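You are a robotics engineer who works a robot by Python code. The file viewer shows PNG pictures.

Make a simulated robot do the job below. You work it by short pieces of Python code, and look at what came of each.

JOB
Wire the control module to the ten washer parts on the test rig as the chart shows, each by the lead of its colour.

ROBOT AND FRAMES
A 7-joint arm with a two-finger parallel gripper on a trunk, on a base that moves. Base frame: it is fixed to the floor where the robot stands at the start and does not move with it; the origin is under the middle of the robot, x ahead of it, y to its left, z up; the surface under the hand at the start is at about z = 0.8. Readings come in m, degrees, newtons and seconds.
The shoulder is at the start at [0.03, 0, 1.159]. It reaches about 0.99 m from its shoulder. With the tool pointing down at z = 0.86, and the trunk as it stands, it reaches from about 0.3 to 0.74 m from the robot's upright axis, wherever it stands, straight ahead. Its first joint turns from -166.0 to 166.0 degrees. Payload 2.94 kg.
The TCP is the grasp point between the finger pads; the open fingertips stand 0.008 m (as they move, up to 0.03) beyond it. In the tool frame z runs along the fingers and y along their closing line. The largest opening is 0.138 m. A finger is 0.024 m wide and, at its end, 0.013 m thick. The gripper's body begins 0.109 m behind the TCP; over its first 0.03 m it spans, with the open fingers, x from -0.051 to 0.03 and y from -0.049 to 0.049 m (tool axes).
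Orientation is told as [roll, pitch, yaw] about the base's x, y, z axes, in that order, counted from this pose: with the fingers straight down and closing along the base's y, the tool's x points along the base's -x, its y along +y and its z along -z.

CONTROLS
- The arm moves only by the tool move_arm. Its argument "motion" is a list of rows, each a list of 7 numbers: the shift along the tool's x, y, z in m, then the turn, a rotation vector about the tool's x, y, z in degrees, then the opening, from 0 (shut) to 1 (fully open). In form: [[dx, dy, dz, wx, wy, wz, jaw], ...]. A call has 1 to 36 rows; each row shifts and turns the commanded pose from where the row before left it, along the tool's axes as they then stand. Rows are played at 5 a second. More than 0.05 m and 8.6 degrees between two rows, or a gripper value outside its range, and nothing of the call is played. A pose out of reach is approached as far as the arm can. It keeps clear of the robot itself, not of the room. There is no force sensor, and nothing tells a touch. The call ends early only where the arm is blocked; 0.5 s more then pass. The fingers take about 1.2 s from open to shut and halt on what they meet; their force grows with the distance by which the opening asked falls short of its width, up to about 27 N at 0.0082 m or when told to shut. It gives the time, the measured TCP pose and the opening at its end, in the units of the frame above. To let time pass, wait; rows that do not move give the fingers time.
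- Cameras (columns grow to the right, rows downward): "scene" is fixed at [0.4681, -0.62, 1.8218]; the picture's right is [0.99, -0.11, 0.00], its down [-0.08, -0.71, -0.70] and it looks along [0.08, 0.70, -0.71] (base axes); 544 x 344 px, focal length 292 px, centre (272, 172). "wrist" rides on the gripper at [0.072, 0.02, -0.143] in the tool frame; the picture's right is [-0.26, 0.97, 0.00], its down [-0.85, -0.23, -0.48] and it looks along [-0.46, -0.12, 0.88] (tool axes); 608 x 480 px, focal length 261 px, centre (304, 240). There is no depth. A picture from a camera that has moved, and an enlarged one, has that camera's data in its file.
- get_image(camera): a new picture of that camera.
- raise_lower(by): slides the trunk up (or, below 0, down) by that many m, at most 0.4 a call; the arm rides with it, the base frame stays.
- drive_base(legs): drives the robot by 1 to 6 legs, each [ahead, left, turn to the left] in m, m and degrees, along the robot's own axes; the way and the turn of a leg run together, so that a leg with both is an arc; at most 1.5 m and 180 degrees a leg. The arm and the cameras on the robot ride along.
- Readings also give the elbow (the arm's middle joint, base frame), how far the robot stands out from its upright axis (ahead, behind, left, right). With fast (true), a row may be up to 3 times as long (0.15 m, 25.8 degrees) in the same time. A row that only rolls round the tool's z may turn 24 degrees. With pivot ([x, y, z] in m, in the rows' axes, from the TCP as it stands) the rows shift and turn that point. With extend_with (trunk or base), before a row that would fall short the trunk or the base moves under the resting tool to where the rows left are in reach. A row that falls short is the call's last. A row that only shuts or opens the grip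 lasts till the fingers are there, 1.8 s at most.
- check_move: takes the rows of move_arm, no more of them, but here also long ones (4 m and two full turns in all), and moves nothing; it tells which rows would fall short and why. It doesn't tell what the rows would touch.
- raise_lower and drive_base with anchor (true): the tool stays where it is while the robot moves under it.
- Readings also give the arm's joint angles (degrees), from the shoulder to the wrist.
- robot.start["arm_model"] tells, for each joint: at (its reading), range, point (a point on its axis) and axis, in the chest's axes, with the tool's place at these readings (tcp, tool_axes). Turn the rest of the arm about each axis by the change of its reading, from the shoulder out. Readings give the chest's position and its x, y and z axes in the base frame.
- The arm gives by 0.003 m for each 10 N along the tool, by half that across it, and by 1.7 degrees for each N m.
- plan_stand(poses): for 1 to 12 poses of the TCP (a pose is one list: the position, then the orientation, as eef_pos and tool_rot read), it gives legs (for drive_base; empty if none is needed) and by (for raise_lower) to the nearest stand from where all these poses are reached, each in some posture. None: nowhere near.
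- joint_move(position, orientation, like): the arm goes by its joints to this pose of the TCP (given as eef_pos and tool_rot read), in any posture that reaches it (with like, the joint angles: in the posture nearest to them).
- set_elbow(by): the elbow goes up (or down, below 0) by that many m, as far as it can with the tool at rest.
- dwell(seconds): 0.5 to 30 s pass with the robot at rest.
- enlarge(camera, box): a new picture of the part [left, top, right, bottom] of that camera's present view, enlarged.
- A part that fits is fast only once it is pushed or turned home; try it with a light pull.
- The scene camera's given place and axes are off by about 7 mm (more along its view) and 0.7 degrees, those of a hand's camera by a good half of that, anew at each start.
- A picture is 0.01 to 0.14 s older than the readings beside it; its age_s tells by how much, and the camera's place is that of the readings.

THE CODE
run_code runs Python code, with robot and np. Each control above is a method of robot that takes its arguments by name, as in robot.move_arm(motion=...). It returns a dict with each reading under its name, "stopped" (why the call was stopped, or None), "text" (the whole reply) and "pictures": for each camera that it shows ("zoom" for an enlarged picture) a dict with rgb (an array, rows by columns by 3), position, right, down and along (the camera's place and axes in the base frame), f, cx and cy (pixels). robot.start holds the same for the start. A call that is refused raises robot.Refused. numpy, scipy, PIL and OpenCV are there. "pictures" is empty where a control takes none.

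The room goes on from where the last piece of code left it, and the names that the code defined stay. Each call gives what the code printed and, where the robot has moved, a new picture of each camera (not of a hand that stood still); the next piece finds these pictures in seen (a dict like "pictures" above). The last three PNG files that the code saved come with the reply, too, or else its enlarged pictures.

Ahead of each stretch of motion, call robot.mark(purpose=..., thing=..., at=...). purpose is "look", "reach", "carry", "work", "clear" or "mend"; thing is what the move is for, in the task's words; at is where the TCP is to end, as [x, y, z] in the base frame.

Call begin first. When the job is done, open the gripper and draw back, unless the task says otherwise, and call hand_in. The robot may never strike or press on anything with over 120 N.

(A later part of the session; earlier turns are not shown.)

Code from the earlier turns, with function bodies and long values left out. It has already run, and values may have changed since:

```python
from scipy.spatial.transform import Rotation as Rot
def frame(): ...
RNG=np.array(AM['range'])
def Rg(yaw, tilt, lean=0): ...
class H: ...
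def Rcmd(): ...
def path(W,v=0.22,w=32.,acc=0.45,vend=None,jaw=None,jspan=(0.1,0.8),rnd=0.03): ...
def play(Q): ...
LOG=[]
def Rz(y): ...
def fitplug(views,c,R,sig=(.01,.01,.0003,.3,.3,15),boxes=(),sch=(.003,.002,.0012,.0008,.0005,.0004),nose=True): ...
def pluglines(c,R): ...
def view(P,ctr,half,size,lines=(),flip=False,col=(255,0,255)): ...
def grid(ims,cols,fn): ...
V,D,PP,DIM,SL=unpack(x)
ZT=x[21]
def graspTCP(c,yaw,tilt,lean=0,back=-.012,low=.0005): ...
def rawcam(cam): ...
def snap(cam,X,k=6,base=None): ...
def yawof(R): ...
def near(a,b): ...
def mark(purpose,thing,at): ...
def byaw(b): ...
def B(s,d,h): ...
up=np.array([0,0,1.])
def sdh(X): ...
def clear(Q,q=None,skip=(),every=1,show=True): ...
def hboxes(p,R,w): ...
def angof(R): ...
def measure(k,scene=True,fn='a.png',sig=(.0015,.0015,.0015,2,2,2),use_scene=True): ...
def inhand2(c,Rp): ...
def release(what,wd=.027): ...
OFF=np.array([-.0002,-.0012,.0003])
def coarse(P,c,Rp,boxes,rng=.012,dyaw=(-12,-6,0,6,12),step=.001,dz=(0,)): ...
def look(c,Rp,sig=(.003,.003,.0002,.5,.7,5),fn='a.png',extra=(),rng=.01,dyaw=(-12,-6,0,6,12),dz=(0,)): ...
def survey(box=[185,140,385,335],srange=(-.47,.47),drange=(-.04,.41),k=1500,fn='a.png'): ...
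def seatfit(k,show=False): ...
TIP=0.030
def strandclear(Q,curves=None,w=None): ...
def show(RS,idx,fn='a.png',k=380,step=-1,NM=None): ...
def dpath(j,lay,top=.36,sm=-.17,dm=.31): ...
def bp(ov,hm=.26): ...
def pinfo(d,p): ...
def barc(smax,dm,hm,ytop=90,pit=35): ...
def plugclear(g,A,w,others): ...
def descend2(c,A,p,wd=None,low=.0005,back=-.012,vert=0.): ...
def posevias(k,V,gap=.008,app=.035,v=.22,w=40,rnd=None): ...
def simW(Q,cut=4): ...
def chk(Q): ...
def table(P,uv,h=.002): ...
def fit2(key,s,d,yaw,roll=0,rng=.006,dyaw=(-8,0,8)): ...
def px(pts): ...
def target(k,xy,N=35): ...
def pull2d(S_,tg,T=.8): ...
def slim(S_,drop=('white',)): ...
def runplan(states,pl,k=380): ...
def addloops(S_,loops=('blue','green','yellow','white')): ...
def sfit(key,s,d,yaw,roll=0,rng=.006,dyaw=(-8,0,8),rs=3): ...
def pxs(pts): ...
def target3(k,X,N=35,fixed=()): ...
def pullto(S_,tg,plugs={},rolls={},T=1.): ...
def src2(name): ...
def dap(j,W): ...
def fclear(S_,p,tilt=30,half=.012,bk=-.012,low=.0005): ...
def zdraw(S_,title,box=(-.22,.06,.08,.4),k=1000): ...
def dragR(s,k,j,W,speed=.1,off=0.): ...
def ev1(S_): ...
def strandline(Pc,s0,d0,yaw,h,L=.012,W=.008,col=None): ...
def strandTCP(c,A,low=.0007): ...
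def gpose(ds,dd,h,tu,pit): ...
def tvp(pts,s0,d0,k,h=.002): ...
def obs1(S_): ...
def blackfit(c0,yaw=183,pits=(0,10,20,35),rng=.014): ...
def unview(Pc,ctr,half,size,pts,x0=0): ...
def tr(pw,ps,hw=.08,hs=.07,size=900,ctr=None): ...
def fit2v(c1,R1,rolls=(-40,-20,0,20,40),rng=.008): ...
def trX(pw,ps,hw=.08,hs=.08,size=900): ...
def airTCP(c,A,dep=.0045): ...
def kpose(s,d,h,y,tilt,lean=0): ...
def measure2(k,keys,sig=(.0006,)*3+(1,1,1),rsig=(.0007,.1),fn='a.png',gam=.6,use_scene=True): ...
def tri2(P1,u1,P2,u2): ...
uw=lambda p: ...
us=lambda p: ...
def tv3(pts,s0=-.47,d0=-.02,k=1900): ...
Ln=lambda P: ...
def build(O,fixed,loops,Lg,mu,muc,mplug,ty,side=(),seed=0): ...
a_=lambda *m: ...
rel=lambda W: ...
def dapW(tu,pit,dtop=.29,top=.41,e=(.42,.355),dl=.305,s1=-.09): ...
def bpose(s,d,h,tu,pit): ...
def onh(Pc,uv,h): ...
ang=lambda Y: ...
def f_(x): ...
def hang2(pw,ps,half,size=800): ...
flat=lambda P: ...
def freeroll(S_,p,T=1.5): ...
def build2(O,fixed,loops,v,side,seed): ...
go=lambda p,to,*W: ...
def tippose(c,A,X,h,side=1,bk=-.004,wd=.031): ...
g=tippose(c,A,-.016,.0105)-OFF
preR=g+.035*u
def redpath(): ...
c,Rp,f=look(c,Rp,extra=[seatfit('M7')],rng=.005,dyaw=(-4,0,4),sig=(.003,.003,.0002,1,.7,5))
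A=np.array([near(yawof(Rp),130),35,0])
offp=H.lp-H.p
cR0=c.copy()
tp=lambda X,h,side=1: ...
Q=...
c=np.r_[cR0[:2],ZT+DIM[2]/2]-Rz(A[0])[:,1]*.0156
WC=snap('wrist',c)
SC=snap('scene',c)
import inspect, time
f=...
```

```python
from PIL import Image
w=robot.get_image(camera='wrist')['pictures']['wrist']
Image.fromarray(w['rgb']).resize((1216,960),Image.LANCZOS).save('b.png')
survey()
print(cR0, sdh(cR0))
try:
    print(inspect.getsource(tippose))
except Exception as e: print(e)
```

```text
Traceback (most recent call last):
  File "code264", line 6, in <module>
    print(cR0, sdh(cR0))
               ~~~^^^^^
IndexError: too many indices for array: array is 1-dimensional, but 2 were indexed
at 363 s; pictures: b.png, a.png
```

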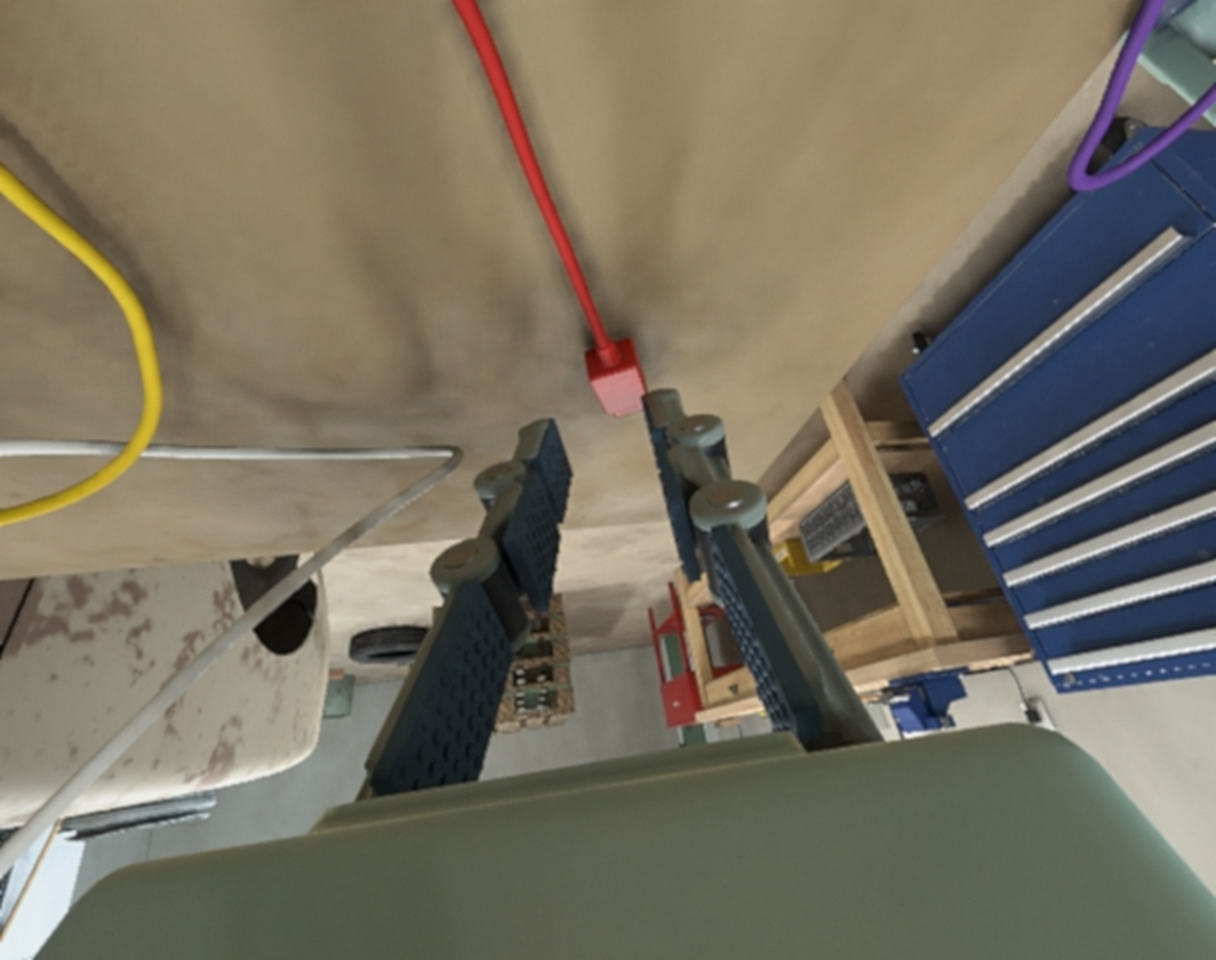

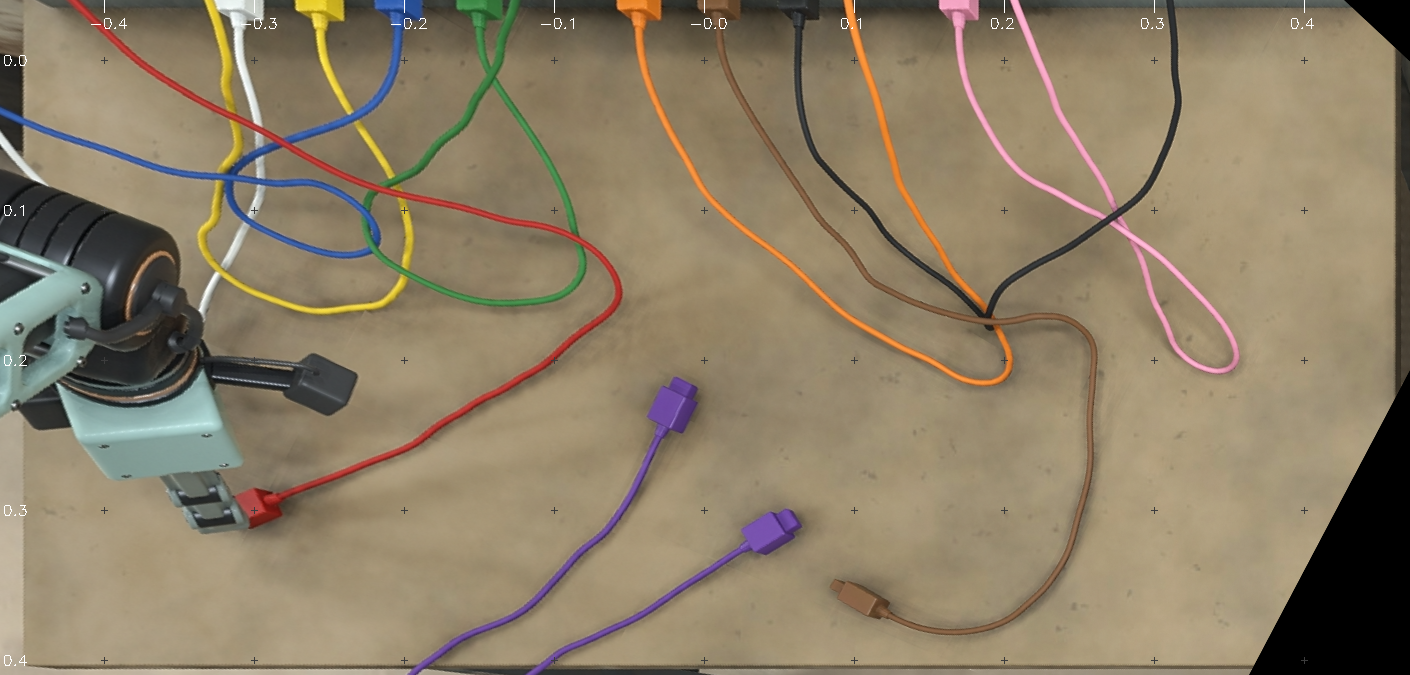

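```python
z=robot.enlarge(camera='wrist',box=[254,140,354,240])['pictures']['zoom']
Image.fromarray(z['rgb']).save('b.png')
print(z['rgb'].shape)
print(cR0)
import dis
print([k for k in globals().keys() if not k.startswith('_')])
```

```text
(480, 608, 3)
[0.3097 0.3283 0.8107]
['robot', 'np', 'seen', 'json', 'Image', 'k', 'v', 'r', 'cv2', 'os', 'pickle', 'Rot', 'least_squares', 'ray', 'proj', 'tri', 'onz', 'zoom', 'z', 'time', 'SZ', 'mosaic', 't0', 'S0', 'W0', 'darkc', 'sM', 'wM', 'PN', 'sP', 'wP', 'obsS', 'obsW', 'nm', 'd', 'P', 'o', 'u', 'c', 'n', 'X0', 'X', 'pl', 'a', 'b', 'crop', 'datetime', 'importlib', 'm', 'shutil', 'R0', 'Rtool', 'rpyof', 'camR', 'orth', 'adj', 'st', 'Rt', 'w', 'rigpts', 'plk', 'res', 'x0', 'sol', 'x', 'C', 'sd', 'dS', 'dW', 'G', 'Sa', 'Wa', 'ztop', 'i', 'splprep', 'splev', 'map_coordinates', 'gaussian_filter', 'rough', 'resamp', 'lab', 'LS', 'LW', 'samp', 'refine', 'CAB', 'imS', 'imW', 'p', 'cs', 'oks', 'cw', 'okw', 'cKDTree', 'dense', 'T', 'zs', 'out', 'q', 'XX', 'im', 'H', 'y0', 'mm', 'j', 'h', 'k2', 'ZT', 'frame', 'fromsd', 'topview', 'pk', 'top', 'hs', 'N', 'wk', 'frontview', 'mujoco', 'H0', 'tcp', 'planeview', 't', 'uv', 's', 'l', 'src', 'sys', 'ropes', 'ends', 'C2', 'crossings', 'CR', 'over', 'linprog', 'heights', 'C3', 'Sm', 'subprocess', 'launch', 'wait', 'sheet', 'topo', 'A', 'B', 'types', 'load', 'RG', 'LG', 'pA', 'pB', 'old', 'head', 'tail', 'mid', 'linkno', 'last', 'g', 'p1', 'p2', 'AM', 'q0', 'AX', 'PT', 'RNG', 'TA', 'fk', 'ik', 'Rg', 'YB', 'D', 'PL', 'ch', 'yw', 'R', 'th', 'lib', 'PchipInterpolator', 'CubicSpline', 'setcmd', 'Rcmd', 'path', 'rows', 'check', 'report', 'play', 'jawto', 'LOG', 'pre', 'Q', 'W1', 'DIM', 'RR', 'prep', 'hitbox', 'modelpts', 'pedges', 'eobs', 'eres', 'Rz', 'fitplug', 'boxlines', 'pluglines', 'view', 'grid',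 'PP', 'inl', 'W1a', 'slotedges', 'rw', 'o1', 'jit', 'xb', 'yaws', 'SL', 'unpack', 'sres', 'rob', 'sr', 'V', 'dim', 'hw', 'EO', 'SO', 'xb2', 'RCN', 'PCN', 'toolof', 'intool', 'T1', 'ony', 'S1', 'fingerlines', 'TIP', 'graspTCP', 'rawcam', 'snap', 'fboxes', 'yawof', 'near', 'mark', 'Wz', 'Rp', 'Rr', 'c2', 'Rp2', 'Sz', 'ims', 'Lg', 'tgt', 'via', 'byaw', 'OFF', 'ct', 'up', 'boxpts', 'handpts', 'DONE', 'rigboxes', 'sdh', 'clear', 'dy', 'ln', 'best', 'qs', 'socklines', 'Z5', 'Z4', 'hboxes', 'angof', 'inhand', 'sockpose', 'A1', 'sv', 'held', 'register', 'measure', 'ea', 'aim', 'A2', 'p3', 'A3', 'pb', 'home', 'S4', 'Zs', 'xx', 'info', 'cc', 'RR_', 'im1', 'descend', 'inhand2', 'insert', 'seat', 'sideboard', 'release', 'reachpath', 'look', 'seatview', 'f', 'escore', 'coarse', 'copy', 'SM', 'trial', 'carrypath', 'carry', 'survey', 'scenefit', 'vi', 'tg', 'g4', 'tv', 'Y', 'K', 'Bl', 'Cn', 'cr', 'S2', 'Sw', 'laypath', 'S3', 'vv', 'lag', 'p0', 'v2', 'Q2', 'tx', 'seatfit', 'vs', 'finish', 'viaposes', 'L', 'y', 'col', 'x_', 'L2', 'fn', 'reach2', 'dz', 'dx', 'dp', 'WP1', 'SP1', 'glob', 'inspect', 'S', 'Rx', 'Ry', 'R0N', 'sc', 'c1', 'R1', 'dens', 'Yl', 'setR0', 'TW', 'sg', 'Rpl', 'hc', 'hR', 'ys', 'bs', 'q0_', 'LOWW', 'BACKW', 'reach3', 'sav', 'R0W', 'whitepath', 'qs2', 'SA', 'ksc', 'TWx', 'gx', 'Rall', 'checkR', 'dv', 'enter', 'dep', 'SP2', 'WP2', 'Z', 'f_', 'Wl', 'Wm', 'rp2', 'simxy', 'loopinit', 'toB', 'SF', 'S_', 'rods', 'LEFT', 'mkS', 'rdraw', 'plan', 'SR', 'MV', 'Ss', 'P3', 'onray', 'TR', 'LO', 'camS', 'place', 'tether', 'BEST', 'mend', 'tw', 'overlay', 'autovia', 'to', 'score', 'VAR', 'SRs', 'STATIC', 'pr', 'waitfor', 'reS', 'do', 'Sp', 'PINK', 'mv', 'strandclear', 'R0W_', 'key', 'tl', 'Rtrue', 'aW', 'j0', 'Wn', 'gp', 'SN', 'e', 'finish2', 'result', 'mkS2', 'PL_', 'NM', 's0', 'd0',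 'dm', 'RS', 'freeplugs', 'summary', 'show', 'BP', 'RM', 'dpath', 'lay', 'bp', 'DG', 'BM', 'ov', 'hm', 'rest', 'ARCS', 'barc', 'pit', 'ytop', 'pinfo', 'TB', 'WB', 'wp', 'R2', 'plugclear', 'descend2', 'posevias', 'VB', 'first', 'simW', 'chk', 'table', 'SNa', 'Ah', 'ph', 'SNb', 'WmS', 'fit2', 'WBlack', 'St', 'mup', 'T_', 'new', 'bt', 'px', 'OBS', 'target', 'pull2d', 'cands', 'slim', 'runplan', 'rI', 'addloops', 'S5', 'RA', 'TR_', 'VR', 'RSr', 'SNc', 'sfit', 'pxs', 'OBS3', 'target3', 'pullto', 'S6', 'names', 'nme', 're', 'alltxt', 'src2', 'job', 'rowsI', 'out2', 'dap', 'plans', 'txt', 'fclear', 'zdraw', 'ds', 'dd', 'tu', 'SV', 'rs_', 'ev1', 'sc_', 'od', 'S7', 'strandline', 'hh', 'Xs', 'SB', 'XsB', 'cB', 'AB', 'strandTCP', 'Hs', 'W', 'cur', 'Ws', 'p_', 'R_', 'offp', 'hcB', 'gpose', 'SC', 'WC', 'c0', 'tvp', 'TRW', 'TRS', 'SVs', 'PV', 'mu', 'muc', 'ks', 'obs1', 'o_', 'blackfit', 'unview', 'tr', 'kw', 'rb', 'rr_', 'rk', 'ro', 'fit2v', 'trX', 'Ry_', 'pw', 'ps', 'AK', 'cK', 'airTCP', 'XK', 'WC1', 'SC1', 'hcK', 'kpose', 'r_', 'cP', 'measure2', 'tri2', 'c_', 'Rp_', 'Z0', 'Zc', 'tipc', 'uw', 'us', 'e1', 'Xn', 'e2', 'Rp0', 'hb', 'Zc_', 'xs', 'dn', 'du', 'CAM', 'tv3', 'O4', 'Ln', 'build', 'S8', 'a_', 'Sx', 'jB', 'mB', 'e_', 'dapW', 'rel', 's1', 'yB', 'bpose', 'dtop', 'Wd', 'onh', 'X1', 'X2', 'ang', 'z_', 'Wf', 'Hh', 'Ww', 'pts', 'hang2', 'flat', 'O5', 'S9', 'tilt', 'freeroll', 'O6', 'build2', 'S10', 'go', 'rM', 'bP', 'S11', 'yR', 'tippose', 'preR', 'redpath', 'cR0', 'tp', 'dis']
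at 363 s; pictures: b.png
```

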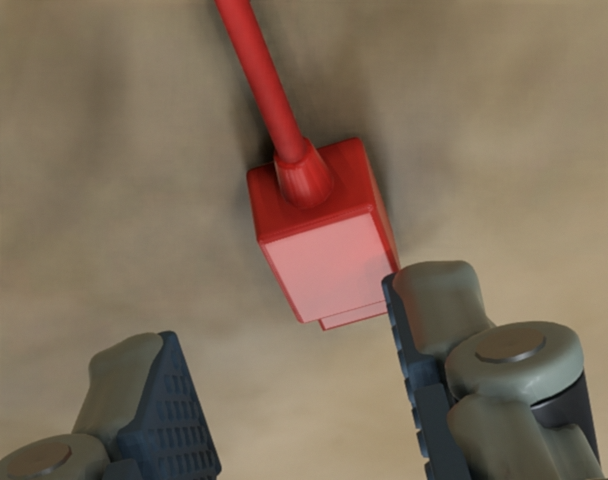

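```python
H.r=H.r
Wz=snap('wrist',cR0,base=rawcam('wrist'));Sz=snap('scene',cR0)
p,R=Wz['tool'];bx=hboxes(p,R,H.r['opening'])
print('tool',p,angof(R),H.r['opening'])
res_=[]
for roll in (0,15,30,45,60,-15,-30,-45):
  for yw in (A[0]+90-0,):
    pass
yR0=yawof(PP['red1'][1]);print('PP red1',PP['red1'][0],Rot.from_matrix(PP['red1'][1]).as_euler('ZYX',degrees=True))
for roll in (-60,-45,-30,-15,0,15,30,45,60):
    R1=Rz(A[0])@Rot.from_euler('x',roll,degrees=True).as_matrix()
    hc_=(DIM[1]/2*abs(np.sin(np.radians(roll)))+DIM[2]/2*abs(np.cos(np.radians(roll))))
    c1=np.array([cR0[0],cR0[1],ZT+hc_])
    for sc,c2,R2 in coarse(Wz,c1,R1,bx,.016,(-8,0,8))[:2]:
        c3,R3,inl=fitplug([Wz,Sz],c2,R2,sig=(.003,.003,.0008,8,1.5,6),boxes=bx,sch=(.0012,.0008,.0005,.0004))
        res_.append((inl[0][0]+.5*inl[1][0],c3,R3,inl,roll))
res_.sort(key=lambda r:-r[0])
ims=[]
for r_ in res_[:3]:
    print(r_[4],sdh(r_[1][None]).round(4),Rot.from_matrix(r_[2]).as_euler('ZYX',degrees=True).round(1),r_[3])
    ims+=[view(Wz,r_[1],.028,420,pluglines(r_[1],r_[2]))]
for r_ in res_[:3]:
    ims+=[view(Sz,r_[1],.028,420,pluglines(r_[1],r_[2]))]
grid(ims,3,'a.png')
```

```text
tool [0.3356 0.336  0.8507] [131.4664  34.9313  -0.0898] 0.0307
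PP red1 [0.3101 0.3263 0.8107] [131.8041  -0.145  -90.0892]
0 [[-0.2987  0.2991  0.0065]] [134.2   0.3  -0.1] [(60, 74), (31, 78)]
0 [[-0.299   0.2993  0.0069]] [134.1   0.8  -0.3] [(50, 73), (31, 79)]
-15 [[-0.2968  0.2978  0.0089]] [132.6   1.1 -14.8] [(39, 73), (20, 81)]
at 363 s; pictures: a.png
```

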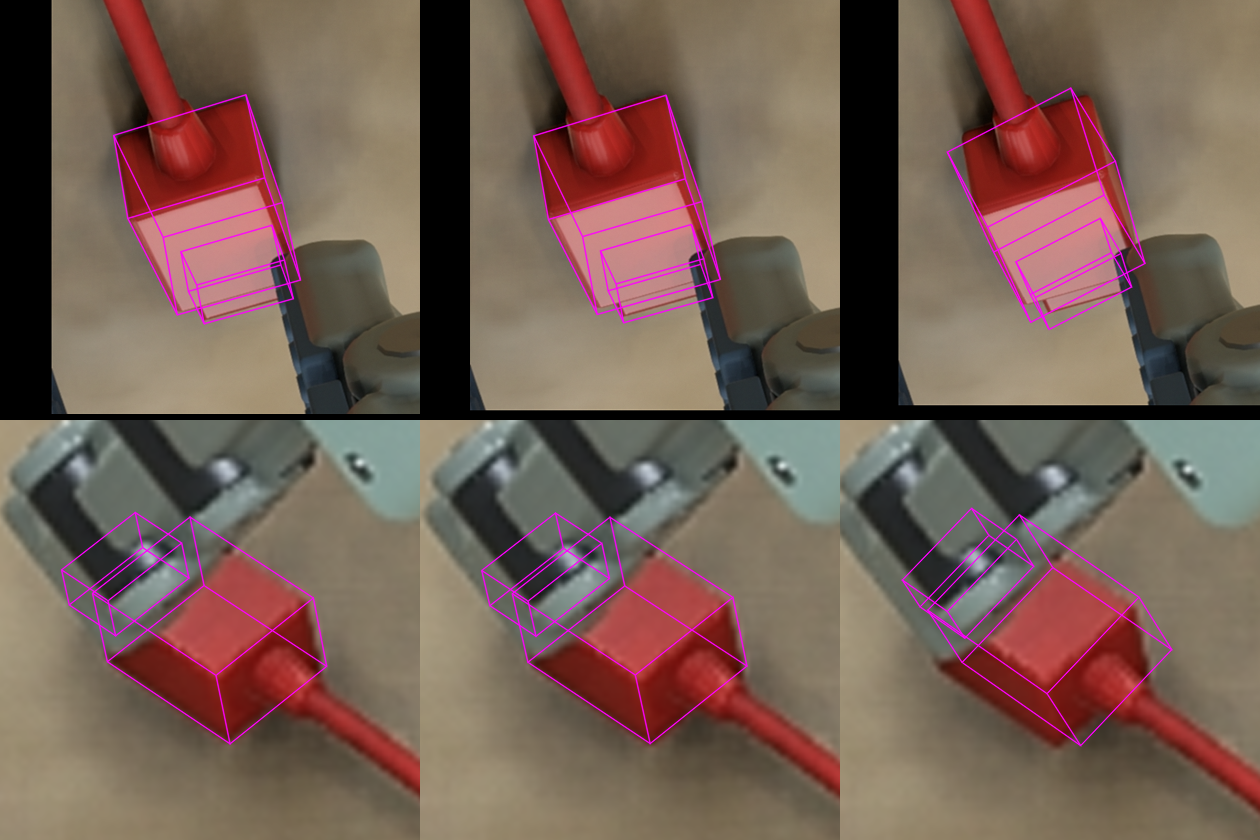

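```python
c,Rp=res_[0][1],res_[0][2]
c,Rp,f=look(c,Rp,rng=.003,dyaw=(-2,0,2))
PP['red1']=(c,Rp)
A=np.array([yawof(Rp),35,0.])
g=graspTCP(c,*A)-(H.lp-H.p)
print('g',g,'now',H.p,H.a,'delta in tool',(Rg(*A).T@(g-H.p)*1e3).round(1),'delta plug',(Rp.T@(g-H.p)*1e3).round(1))
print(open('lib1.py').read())
```

```text
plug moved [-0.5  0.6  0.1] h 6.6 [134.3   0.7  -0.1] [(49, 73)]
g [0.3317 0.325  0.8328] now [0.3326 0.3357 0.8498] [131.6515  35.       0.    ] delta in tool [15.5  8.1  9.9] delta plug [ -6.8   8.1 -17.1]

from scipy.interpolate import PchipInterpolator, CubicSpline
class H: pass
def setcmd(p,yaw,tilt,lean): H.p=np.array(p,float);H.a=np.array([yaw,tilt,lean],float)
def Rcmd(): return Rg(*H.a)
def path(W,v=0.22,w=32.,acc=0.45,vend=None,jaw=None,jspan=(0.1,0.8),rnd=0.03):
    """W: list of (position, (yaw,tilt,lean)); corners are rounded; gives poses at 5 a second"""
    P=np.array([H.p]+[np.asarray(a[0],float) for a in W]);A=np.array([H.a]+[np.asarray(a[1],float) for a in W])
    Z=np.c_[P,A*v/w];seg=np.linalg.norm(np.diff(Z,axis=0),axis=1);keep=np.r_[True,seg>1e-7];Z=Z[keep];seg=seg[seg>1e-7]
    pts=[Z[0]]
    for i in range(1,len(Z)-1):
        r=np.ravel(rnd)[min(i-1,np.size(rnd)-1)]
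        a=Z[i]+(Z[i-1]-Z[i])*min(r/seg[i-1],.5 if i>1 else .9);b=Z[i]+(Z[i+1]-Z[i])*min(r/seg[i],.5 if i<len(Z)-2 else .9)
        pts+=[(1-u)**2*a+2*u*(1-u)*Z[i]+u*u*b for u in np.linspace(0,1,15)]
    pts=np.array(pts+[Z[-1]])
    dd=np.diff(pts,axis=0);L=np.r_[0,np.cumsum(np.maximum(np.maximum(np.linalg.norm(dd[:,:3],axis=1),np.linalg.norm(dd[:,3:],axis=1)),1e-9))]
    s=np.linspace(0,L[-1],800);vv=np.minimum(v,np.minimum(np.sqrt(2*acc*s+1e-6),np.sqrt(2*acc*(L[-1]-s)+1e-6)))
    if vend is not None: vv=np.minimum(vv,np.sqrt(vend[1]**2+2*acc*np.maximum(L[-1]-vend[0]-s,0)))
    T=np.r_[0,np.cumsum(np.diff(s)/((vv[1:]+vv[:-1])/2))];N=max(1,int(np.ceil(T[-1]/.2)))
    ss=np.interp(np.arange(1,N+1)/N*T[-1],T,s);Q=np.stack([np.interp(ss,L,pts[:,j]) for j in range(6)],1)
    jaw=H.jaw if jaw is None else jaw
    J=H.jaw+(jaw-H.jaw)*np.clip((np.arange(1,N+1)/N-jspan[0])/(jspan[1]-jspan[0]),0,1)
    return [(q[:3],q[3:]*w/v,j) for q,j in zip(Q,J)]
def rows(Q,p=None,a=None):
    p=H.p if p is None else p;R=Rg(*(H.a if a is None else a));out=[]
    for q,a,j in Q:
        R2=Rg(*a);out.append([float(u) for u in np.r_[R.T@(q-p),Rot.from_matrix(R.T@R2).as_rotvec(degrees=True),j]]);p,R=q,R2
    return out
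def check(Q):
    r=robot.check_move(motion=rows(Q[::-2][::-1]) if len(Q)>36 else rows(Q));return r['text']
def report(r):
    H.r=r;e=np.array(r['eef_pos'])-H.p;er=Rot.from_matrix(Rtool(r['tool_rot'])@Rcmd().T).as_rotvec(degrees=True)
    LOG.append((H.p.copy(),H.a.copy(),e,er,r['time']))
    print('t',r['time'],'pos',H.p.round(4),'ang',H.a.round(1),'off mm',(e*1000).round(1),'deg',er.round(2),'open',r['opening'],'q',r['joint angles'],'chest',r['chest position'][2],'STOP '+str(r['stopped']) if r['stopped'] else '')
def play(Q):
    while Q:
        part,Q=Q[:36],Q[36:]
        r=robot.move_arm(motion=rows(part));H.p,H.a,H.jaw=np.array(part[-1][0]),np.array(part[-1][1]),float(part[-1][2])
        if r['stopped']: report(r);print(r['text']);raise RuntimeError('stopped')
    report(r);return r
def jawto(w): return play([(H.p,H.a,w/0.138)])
at 363 s; pictures: a.png
```

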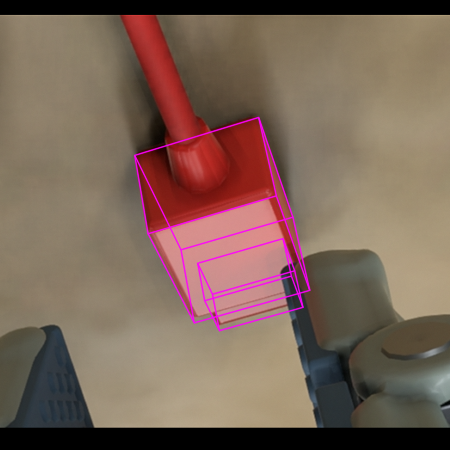

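```python
Wz=H.Wz;p,R=Wz['tool'];bx=hboxes(p,R,H.r['opening'])
c,Rp,inl=fitplug([Wz],res_[0][1],res_[0][2],sig=(.002,.002,.0002,.5,.7,3),boxes=bx,sch=(.0008,.0005,.0004))
print(sdh(c[None]),Rot.from_matrix(Rp).as_euler('ZYX',degrees=True).round(1),inl)
PP['red1']=(c,Rp)
A=np.array([yawof(Rp),35,0.])
g=graspTCP(c,*A)-(H.lp-H.p)
dl=Rp.T@(g-H.p);print(dl*1e3)
mid_=H.p+Rp@np.array([dl[0]*.55,dl[1]*.95,dl[2]*.15])
Qg=path([(mid_,A),(g,A)],v=.05,acc=.2,vend=(.006,.025),rnd=.008)
for q in Qg: print((Rp.T@(q[0]-g)*1e3).round(1))
grid([view(Wz,c,.025,450,pluglines(c,Rp))],1,'a.png')
# preview the carry
sv_=(H.p.copy(),H.a.copy(),H.jaw,H.hc.copy(),H.hR.copy())
H.p,H.a,H.jaw=g.copy(),A.copy(),0.
Rr=Rg(*A);H.hc,H.hR=Rr.T@(c-(g+(H.lp-sv_[0]))),Rr.T@Rp
print('hc',H.hc)
Q,p1=posevias('M5',[(-.285,.305,.06,198,0),(-.14,.3,.17,140,0),(-.035,.15,.13,95,0)],v=.2)
print(len(Q));clear(Q,skip=('M5',));print(chk(Q))
print(strandclear(Q))
H.p,H.a,H.jaw,H.hc,H.hR=sv_
```

```text
[[-0.2986  0.2991  0.0066]] [134.2   0.6  -0.1] [(52, 73)]
[ -7.6231   8.1695 -17.101 ]
[ 5.8 -4.9 15.8]
[ 2.2 -0.4  8.9]
[ 0.8 -0.1  3.3]
[0. 0. 0.]
hc [-0.0014 -0.      0.0318]
21
clear: finger:16(plugM4,20) body:45(bootP6,20) table:97(cam,0) cam:136(bootP4,20) flange:113(bootP6,20) wrist:129(bootP6,20) forearm:140(bootP4,0) | n 21 q_end [-16.  27.  -3. 101.  19.  18. -23.   0.] maxerr 0.0 q7 -133.0 -23.0
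every row is in reach
{'yellow': '69(body,20)', 'blue': '66(finger,20)', 'green': '1(finger,18)', 'white': '12(finger,0)', 'pink': '210(finger,20)', 'orange': '28(finger,20)', 'black': '111(finger,18)', 'brown': '70(finger,20)', 'red': '24(finger,15)'}
at 363 s; pictures: scene, wrist, a.png
```

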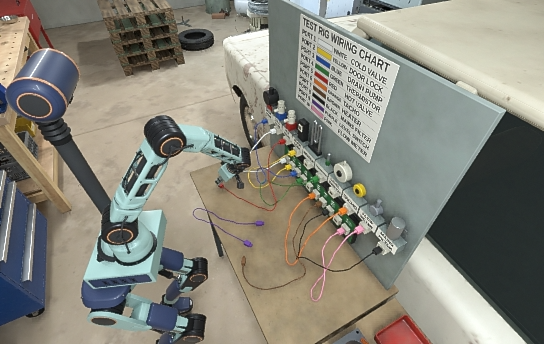

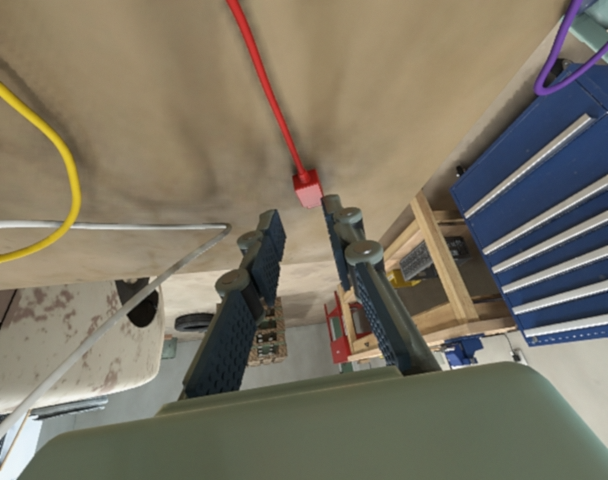

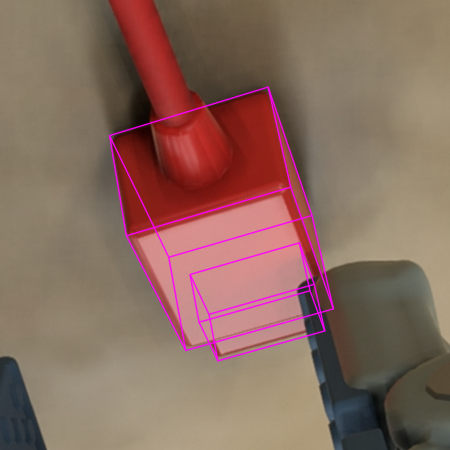

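```python
mark('reach','red lead plug',g)
play(Qg+[(Qg[-1][0],Qg[-1][1],Qg[-1][2]),(Qg[-1][0],Qg[-1][1],0.)])
inhand2(c,Rp)
grid([H.hview],1,'a.png')
for V_ in ([(-.285,.305,.06,198,0),(-.14,.3,.17,140,0),(-.015,.15,.135,93,0)],[(-.285,.305,.06,198,0),(-.15,.3,.16,145,0),(-.02,.19,.15,98,0),(-.018,.1,.125,90,0)]):
    Q,p1=posevias('M5',V_,v=.2)
    clear(Q,skip=('M5',));print(strandclear(Q))
```

```text
t 364.6 pos [0.3323 0.3244 0.8328] ang [134.2  35.    0. ] off mm [3.  0.8 1.6] deg [ 0.    0.   -0.35] open 0.0179 q [-12.5, 34.3, 18.3, 109.6, 30.6, 51.6, -127.5] chest 1.0305 
in hand [-1.3  0.3 31.8] prior [-1.3  0.4 31.8] yaw,tilt,lean [-0.8 35.7  0.5] [(17, 67)]
clear: finger:16(plugM4,20) body:46(bootP6,20) table:97(cam,0) cam:136(bootP4,20) flange:113(bootP6,20) wrist:129(bootP6,20) forearm:139(bootP4,0) | n 21 q_end [-16.  27.  -3. 101.  19.  18. -22.   0.] maxerr 0.0 q7 -133.0 -22.0
{'yellow': '70(body,20)', 'blue': '66(finger,20)', 'green': '1(finger,18)', 'white': '12(finger,0)', 'pink': '210(finger,20)', 'orange': '27(finger,20)', 'black': '111(finger,18)', 'brown': '70(finger,20)', 'red': '33(finger,16)'}
clear: finger:16(plugM4,20) body:46(bootP6,20) table:98(cam,0) cam:136(bootP4,20) flange:113(bootP6,20) wrist:129(bootP6,20) forearm:140(bootP4,0) | n 21 q_end [-16.  27.  -3. 101.  18.  18. -22.   0.] maxerr 0.0 q7 -133.0 -22.0
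{'yellow': '70(body,20)', 'blue': '66(finger,20)', 'green': '1(finger,17)', 'white': '12(finger,0)', 'pink': '210(finger,20)', 'orange': '27(finger,20)', 'black': '111(finger,18)', 'brown': '70(finger,20)', 'red': '36(finger,16)'}
at 365 s; pictures: scene, wrist, a.png
```

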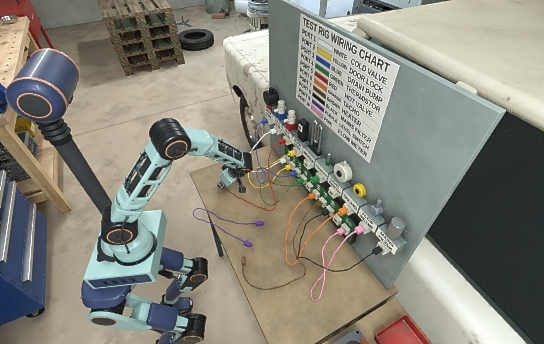

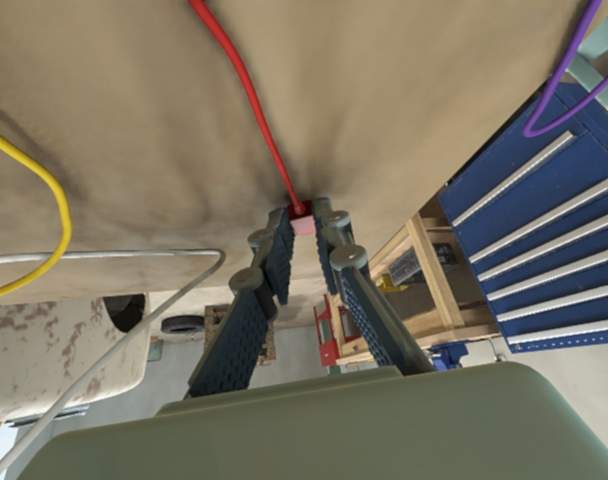

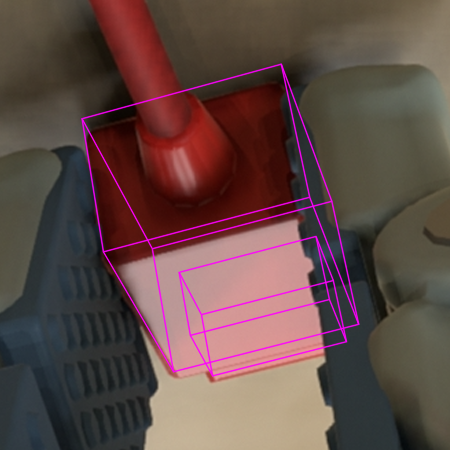

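```python
Wz=snap('wrist',c);Sz=snap('scene',c);p,R=Wz['tool'];bx=hboxes(p,R,H.r['opening'])
c1,R1=p+R@H.hc,R@H.hR;rs=[]
for dx in (0,.001,.002):
  for dz in (0,.001):
    c2,R2,inl=fitplug([Wz],c1+R1[:,0]*dx+up*dz,R1,sig=(.001,.001,.0006,1.5,1,1.5),boxes=bx,sch=(.001,.0008,.0005,.0004))
    rs.append((inl[0][0],c2,R2));print(dx,dz,inl,(R.T@(c2-p)*1e3).round(1),angof((R.T@R2).T).round(1),'h %.1f'%((c2[2]-ZT)*1e3))
_,c2,R2=max(rs,key=lambda r:r[0])
grid([view(Wz,c2,.02,450,pluglines(c2,R2)),view(Sz,c2,.025,450,pluglines(c2,R2))],2,'a.png')
```

```text
0 0 [(18, 67)] [-1.3  0.3 31.8] [-0.8 35.8  0.8] h 6.9
0 0.001 [(26, 67)] [-2.3  0.1 30.9] [-0.2 36.5  0.6] h 8.2
0.001 0 [(23, 67)] [-2.8  0.2 32.3] [-2.2 36.6  0.7] h 7.4
0.001 0.001 [(26, 67)] [-2.6  0.  31.5] [-0.2 36.3  0.6] h 7.9
0.002 0 [(24, 67)] [-3.1  0.1 32.9] [-2.2 36.5  0.6] h 7.1
0.002 0.001 [(25, 67)] [-3.  -0.1 32.1] [-0.4 36.   0.6] h 7.7
at 365 s; pictures: a.png
```

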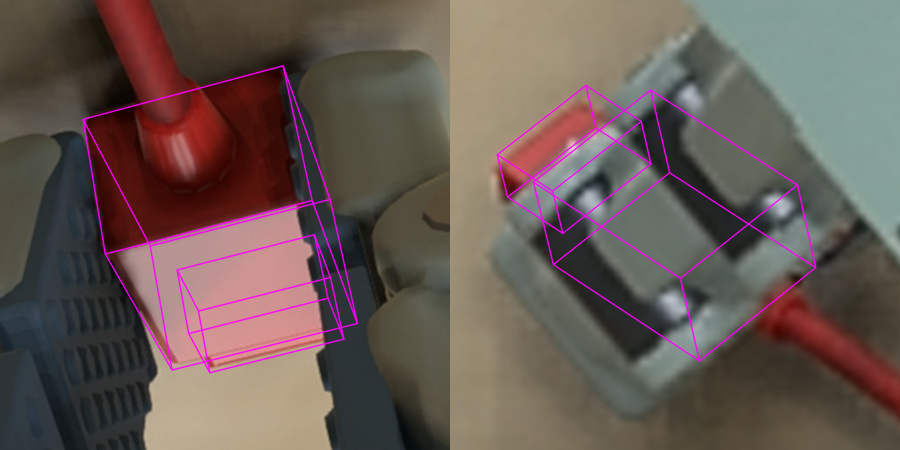

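```python
H.hc=np.array([-.0026,.0001,.0320]);H.hR=Rg(-.3,36,.4).T
Q,p1=posevias('M5',[(-.285,.305,.06,198,0),(-.14,.3,.17,140,0),(-.015,.15,.135,93,0)],v=.2)
clear(Q,skip=('M5',))
mark('carry','red lead plug to port 5',p1)
play(Q)
measure('M5',sig=(.0008,)*3+(1,1,1))
```

```text
clear: finger:16(plugM4,20) body:47(bootP6,20) table:97(cam,0) cam:138(bootP4,20) flange:114(bootP6,20) wrist:130(bootP6,20) forearm:139(bootP4,0) | n 21 q_end [-16.  26.  -3. 101.  20.  17. -24.   0.] maxerr 0.0 q7 -133.0 -24.0
t 369.8 pos [0.6538 0.1739 0.9304] ang [20.9 36.   0.4] off mm [ 3.1 -0.7  2.2] deg [ 0.11 -0.28  0.07] open 0.0 q [-23.6, 27.0, -13.0, 100.8, 32.9, 19.3, -35.0] chest 1.0305 
wrist reg [ 0.3   0.14 -1.1   0.04  0.    0.03] {'M9': 24}
scene reg [0.01 0.09 0.02] {'M5': 7, 'P5': 14}
nose: right 2.38 up 2.13 gap 4.75 mm; yaw,pitch,roll [-0.1 -0.3  0.1] [(0, 67), (13, 79)] hand [-3.  -0.5 32.5] moved [-0.4 -0.6  0.5] [-0.1 36.1  0.4] off [ 2.8 -2.   2.3]
at 370 s; pictures: scene, wrist, a.png
```

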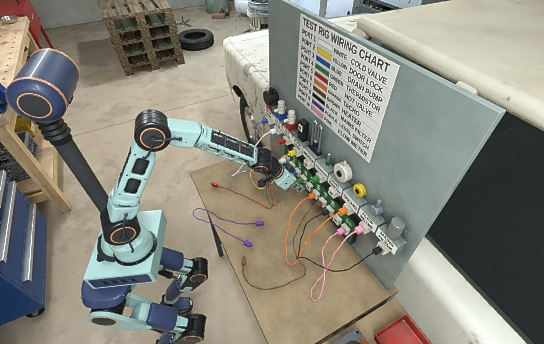

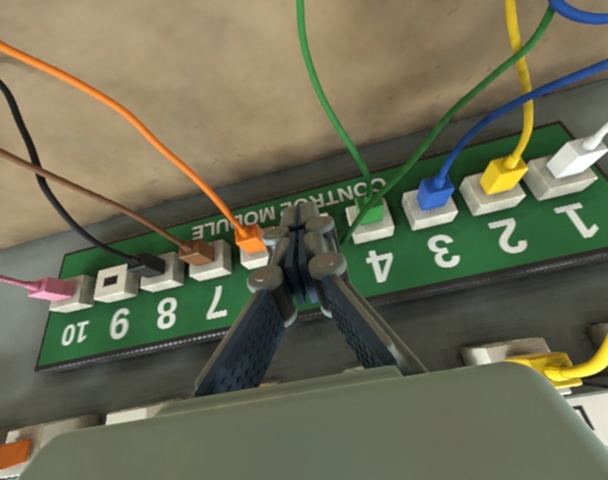

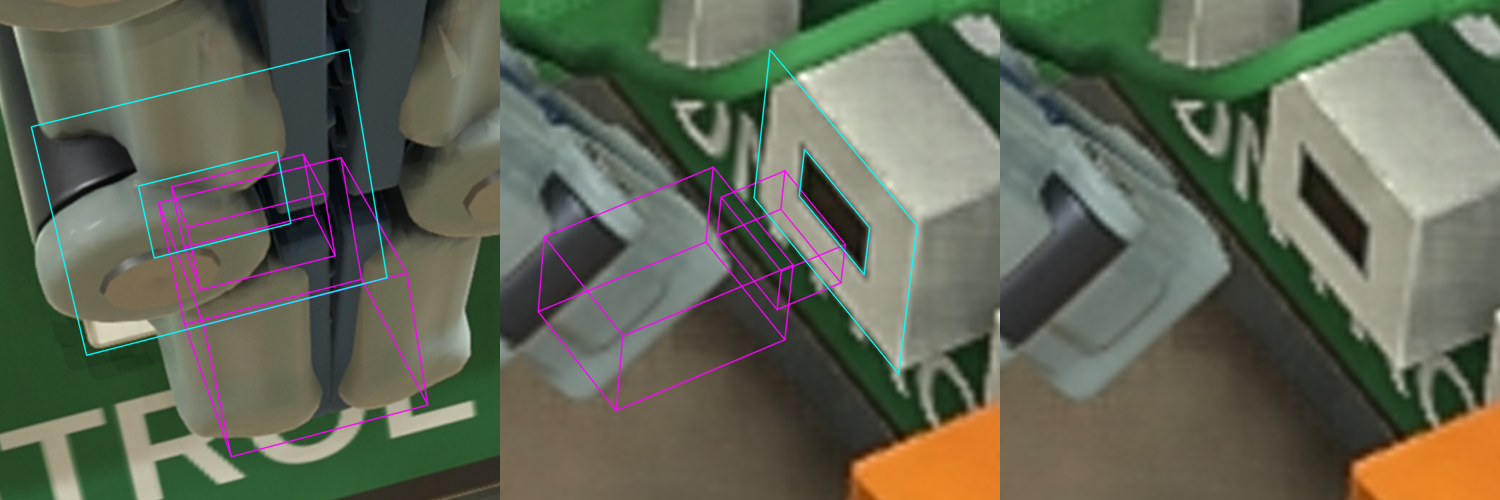

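```python
survey()
Sz=snap('scene',B(-.29,.3,.007),k=6)
grid([view(Sz,B(-.29,.3,.007),.06,700)],1,'b.png')
```

```text
at 370 s; pictures: a.png, b.png
```

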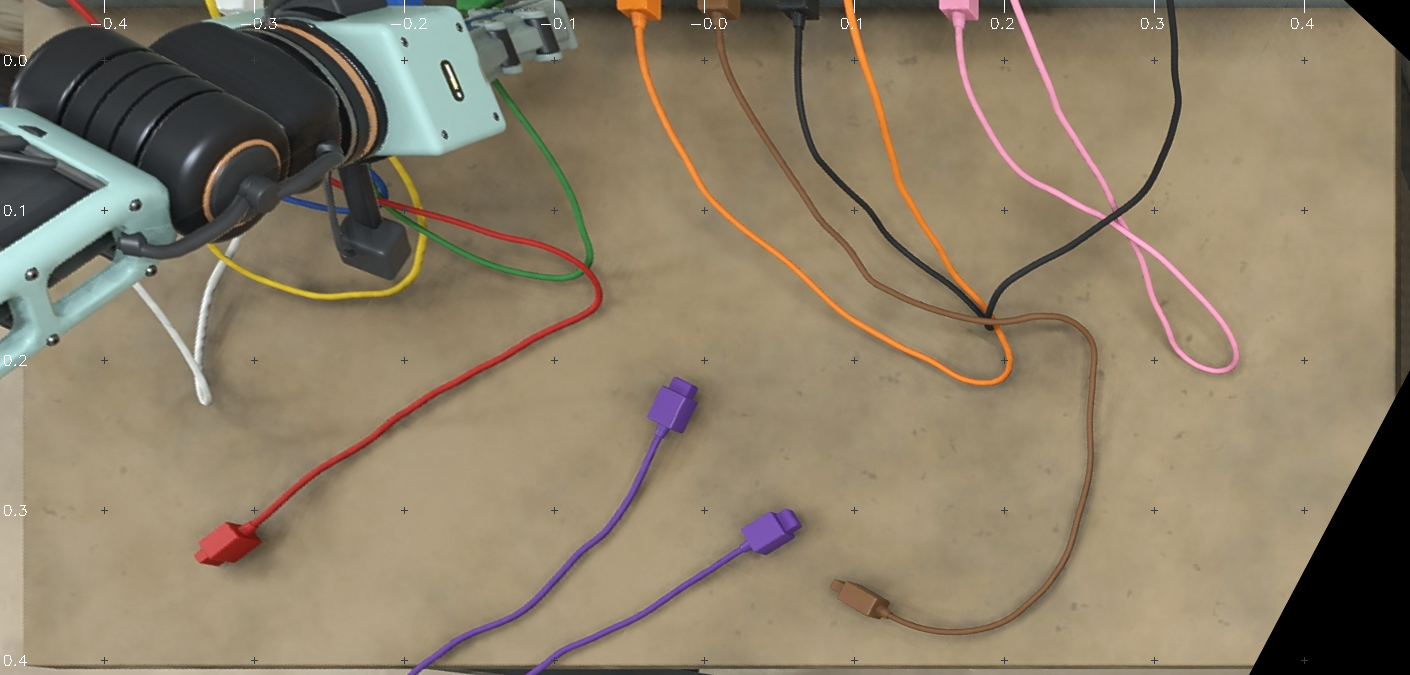

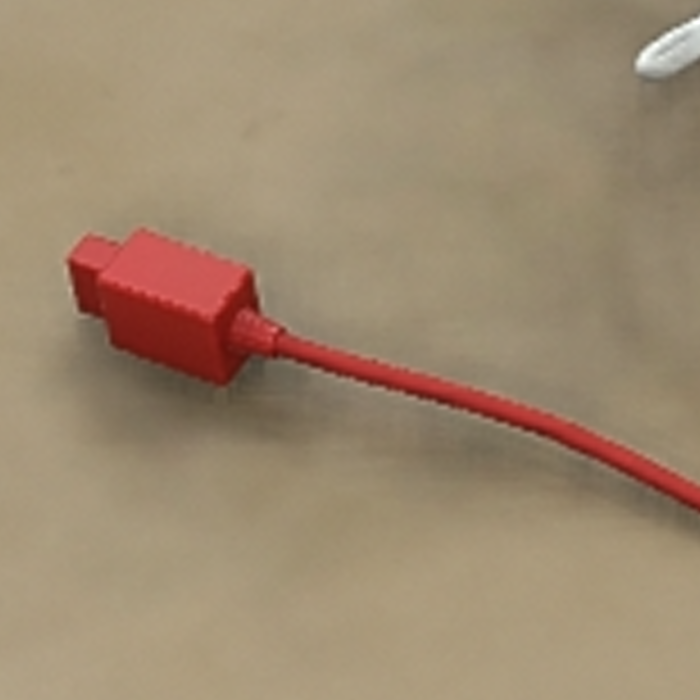

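```python
sfit('red1',-.316,.327,212,roll=-90)
c,Rp=PP['red1'];print(sdh(c[None]),Rot.from_matrix(Rp).as_euler('ZYX',degrees=True))
sv1=PP['red1']
sfit('red1',-.316,.327,212,roll=0)
print(sdh(PP['red1'][0][None]))
fl=PP['red1'];PP['red1']=sv1
Sz=snap('scene',c)
grid([view(Sz,c,.028,500,pluglines(*sv1)),view(Sz,c,.028,500,pluglines(*fl))],2,'a.png')
print(RNG)
print([ (round(l[4],1),l[0].round(4),l[1].round(1)) for l in LOG[-8:]])
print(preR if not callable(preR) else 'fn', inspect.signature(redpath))
```

```text
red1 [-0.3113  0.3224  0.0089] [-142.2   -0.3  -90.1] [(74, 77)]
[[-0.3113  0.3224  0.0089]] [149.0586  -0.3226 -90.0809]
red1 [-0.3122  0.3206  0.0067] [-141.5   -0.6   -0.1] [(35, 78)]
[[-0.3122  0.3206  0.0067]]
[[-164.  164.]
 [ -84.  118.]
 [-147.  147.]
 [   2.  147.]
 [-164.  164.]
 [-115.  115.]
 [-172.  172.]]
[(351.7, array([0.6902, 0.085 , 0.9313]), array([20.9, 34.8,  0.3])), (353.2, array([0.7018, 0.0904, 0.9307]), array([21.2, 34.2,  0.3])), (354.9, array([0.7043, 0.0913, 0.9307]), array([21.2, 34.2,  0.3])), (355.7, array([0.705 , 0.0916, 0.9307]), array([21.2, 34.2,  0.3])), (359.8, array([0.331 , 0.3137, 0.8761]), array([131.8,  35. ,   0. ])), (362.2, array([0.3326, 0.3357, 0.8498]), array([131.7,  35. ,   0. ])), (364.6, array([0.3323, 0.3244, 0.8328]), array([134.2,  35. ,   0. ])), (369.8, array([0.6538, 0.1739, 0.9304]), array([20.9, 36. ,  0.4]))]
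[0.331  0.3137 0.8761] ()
at 370 s; pictures: a.png
```

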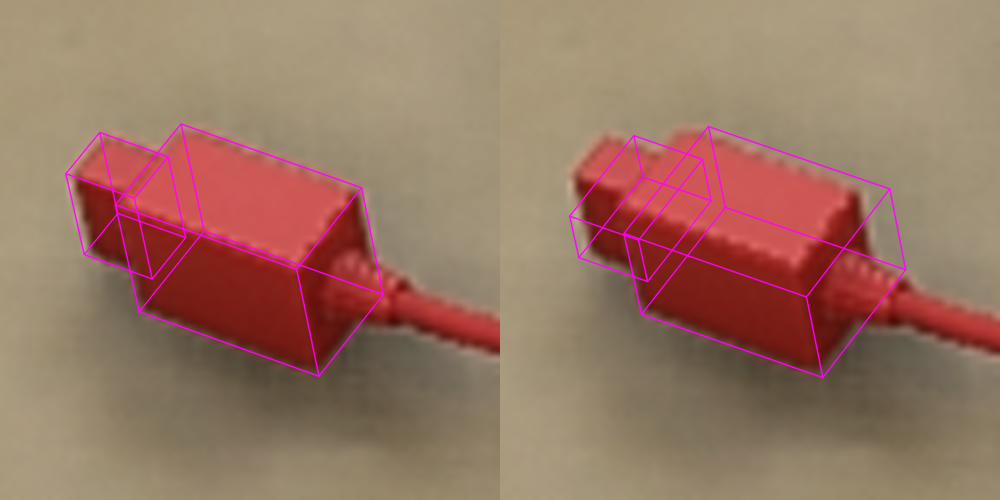

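```python
c,Rp=PP['red1'];cR0=c.copy()
A=np.array([yawof(Rp),33,0.])
n,t=frame()
# check tippose conventions
for X,h in ((-.0135,.018),(0,.018),(.003,.018)):
    T_=tippose(cR0,A,X,h,1);Rr=Rg(*A);Ry_=Rz(A[0])
    corner=T_+Rr@np.array([.012,.0155,TIP]);print(X,h,(Ry_.T@(corner-cR0)*1e3).round(1),(corner[2]-ZT)*1e3)
pre=tippose(cR0,A,-.0195,.016,1)-offp-.032*Rg(*A)[:,2]
W_=[(H.p-.055*n+.012*up,H.a),(airTCP(B(-.10,.24,.15),np.array([byaw(130),33,0])),(near(byaw(130),60),33,0)),(pre-.05*Rg(*A)[:,2]+.01*up,A),(pre,A)]
Qb=path(W_,v=.2,w=40,jaw=.031/.138,jspan=(.3,.7),rnd=[.04,.08,.04])
print(len(Qb));clear(Qb);print(chk(Qb));print(strandclear(Qb))
for q in Qb: print(sdh((q[0]+Rg(*q[1])@np.array([0,0,.03]))[None]).round(3),q[1].round(0))
```

```text
-0.0135 0.018 [-4.   6.8  9.1] 18.000000000000014
0 0.018 [-4.  -6.7  9.1] 18.000000000000014
0.003 0.018 [-4.  -9.7  9.1] 18.000000000000014
21
clear: finger:18(plugM4,0) body:55(bootP6,0) table:137(cam,20) cam:146(bootP4,0) flange:122(bootP6,0) wrist:134(bootP3,19) forearm:134(bootP3,20) | n 21 q_end [ -28.   30.    4.  104.   30.   65. -135.    0.] maxerr 0.0 q7 -135.0 -27.0
every row is in reach
{'yellow': '74(finger,0)', 'blue': '68(finger,0)', 'green': '1(finger,0)', 'white': '26(finger,20)', 'pink': '211(finger,0)', 'orange': '29(finger,0)', 'black': '111(finger,0)', 'brown': '73(finger,0)', 'red': '12(finger,3)'}
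[[-0.025  0.04   0.106]] [21. 36.  0.]
[[-0.026  0.066  0.112]] [21. 36.  0.]
[[-0.034  0.103  0.12 ]] [26. 36.  0.]
[[-0.049  0.133  0.125]] [33. 35.  0.]
[[-0.064  0.162  0.131]] [41. 34.  0.]
[[-0.079  0.191  0.137]] [49. 34.  0.]
[[-0.094  0.217  0.141]] [57. 33.  0.]
[[-0.11   0.234  0.142]] [65. 33.  0.]
[[-0.127  0.245  0.14 ]] [72. 33.  0.]
[[-0.144  0.251  0.136]] [80. 33.  0.]
[[-0.161  0.256  0.132]] [88. 33.  0.]
[[-0.178  0.262  0.128]] [96. 33.  0.]
[[-0.194  0.268  0.124]] [104.  33.   0.]
[[-0.21   0.273  0.12 ]] [112.  33.   0.]
[[-0.226  0.279  0.115]] [119.  33.   0.]
[[-0.241  0.285  0.111]] [127.  33.   0.]
[[-0.257  0.29   0.107]] [135.  33.   0.]
[[-0.272  0.296  0.103]] [143.  33.   0.]
[[-0.291  0.307  0.079]] [149.  33.   0.]
[[-0.301  0.314  0.056]] [149.  33.   0.]
[[-0.304  0.317  0.048]] [149.  33.   0.]
at 370 s; pictures: scene, wrist
```

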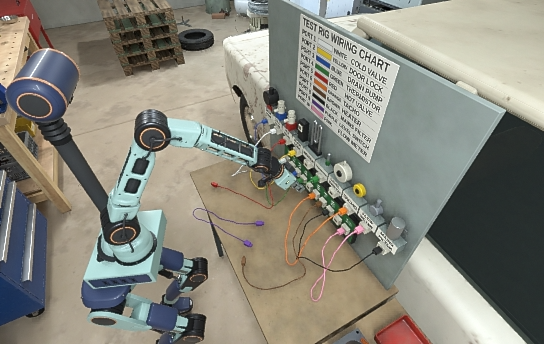

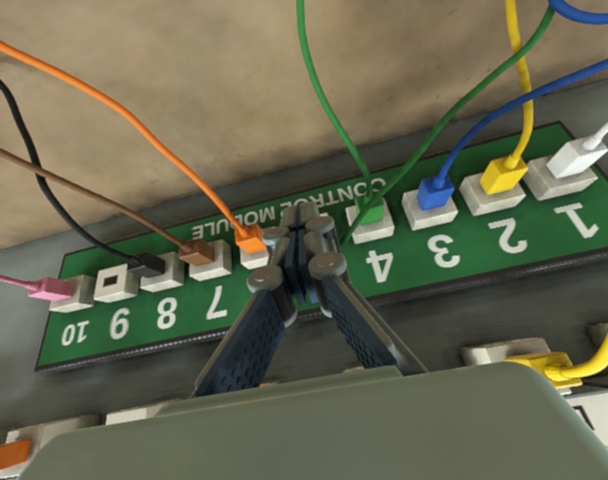

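```python
W_=[(H.p-.06*n+.018*up,H.a),(airTCP(B(-.09,.245,.17),np.array([byaw(128),33,0])),(near(byaw(128),60),33,0)),(pre-.05*Rg(*A)[:,2]+.01*up,A),(pre,A)]
Qb=path(W_,v=.2,w=40,jaw=.031/.138,jspan=(.35,.75),rnd=[.04,.08,.04])
clear(Qb);print(strandclear(Qb))
mark('mend','red lead plug that slipped',pre)
play(Qb)
c,Rp,f=look(c,Rp,rng=.004,dyaw=(-4,0,4),extra=[seatfit('P6')])
```

```text
clear: finger:18(plugM4,0) body:55(bootP6,0) table:137(cam,20) cam:146(bootP4,0) flange:122(bootP6,0) wrist:134(bootP3,19) forearm:134(bootP3,20) | n 21 q_end [ -28.   30.    4.  104.   30.   65. -135.    0.] maxerr 0.0 q7 -135.0 -27.0
{'yellow': '74(finger,0)', 'blue': '68(finger,0)', 'green': '1(finger,0)', 'white': '26(finger,20)', 'pink': '211(finger,0)', 'orange': '29(finger,0)', 'black': '111(finger,0)', 'brown': '73(finger,0)', 'red': '21(finger,3)'}
t 374.5 pos [0.317  0.3292 0.8749] ang [149.1  33.    0. ] off mm [ 3.2 -0.5  0.5] deg [-0.12 -0.04 -0.2 ] open 0.0308 q [-22.3, 30.8, 11.5, 103.8, 26.2, 63.9, -131.2] chest 1.0306 
P6 green right 0.22 up 0.06 out -0.08 [(56, 60)]
plug moved [1.9 0.1 0. ] h 8.9 [148.7   0.3 -89.7] [(50, 76)]
at 375 s; pictures: scene, wrist, a.png
```

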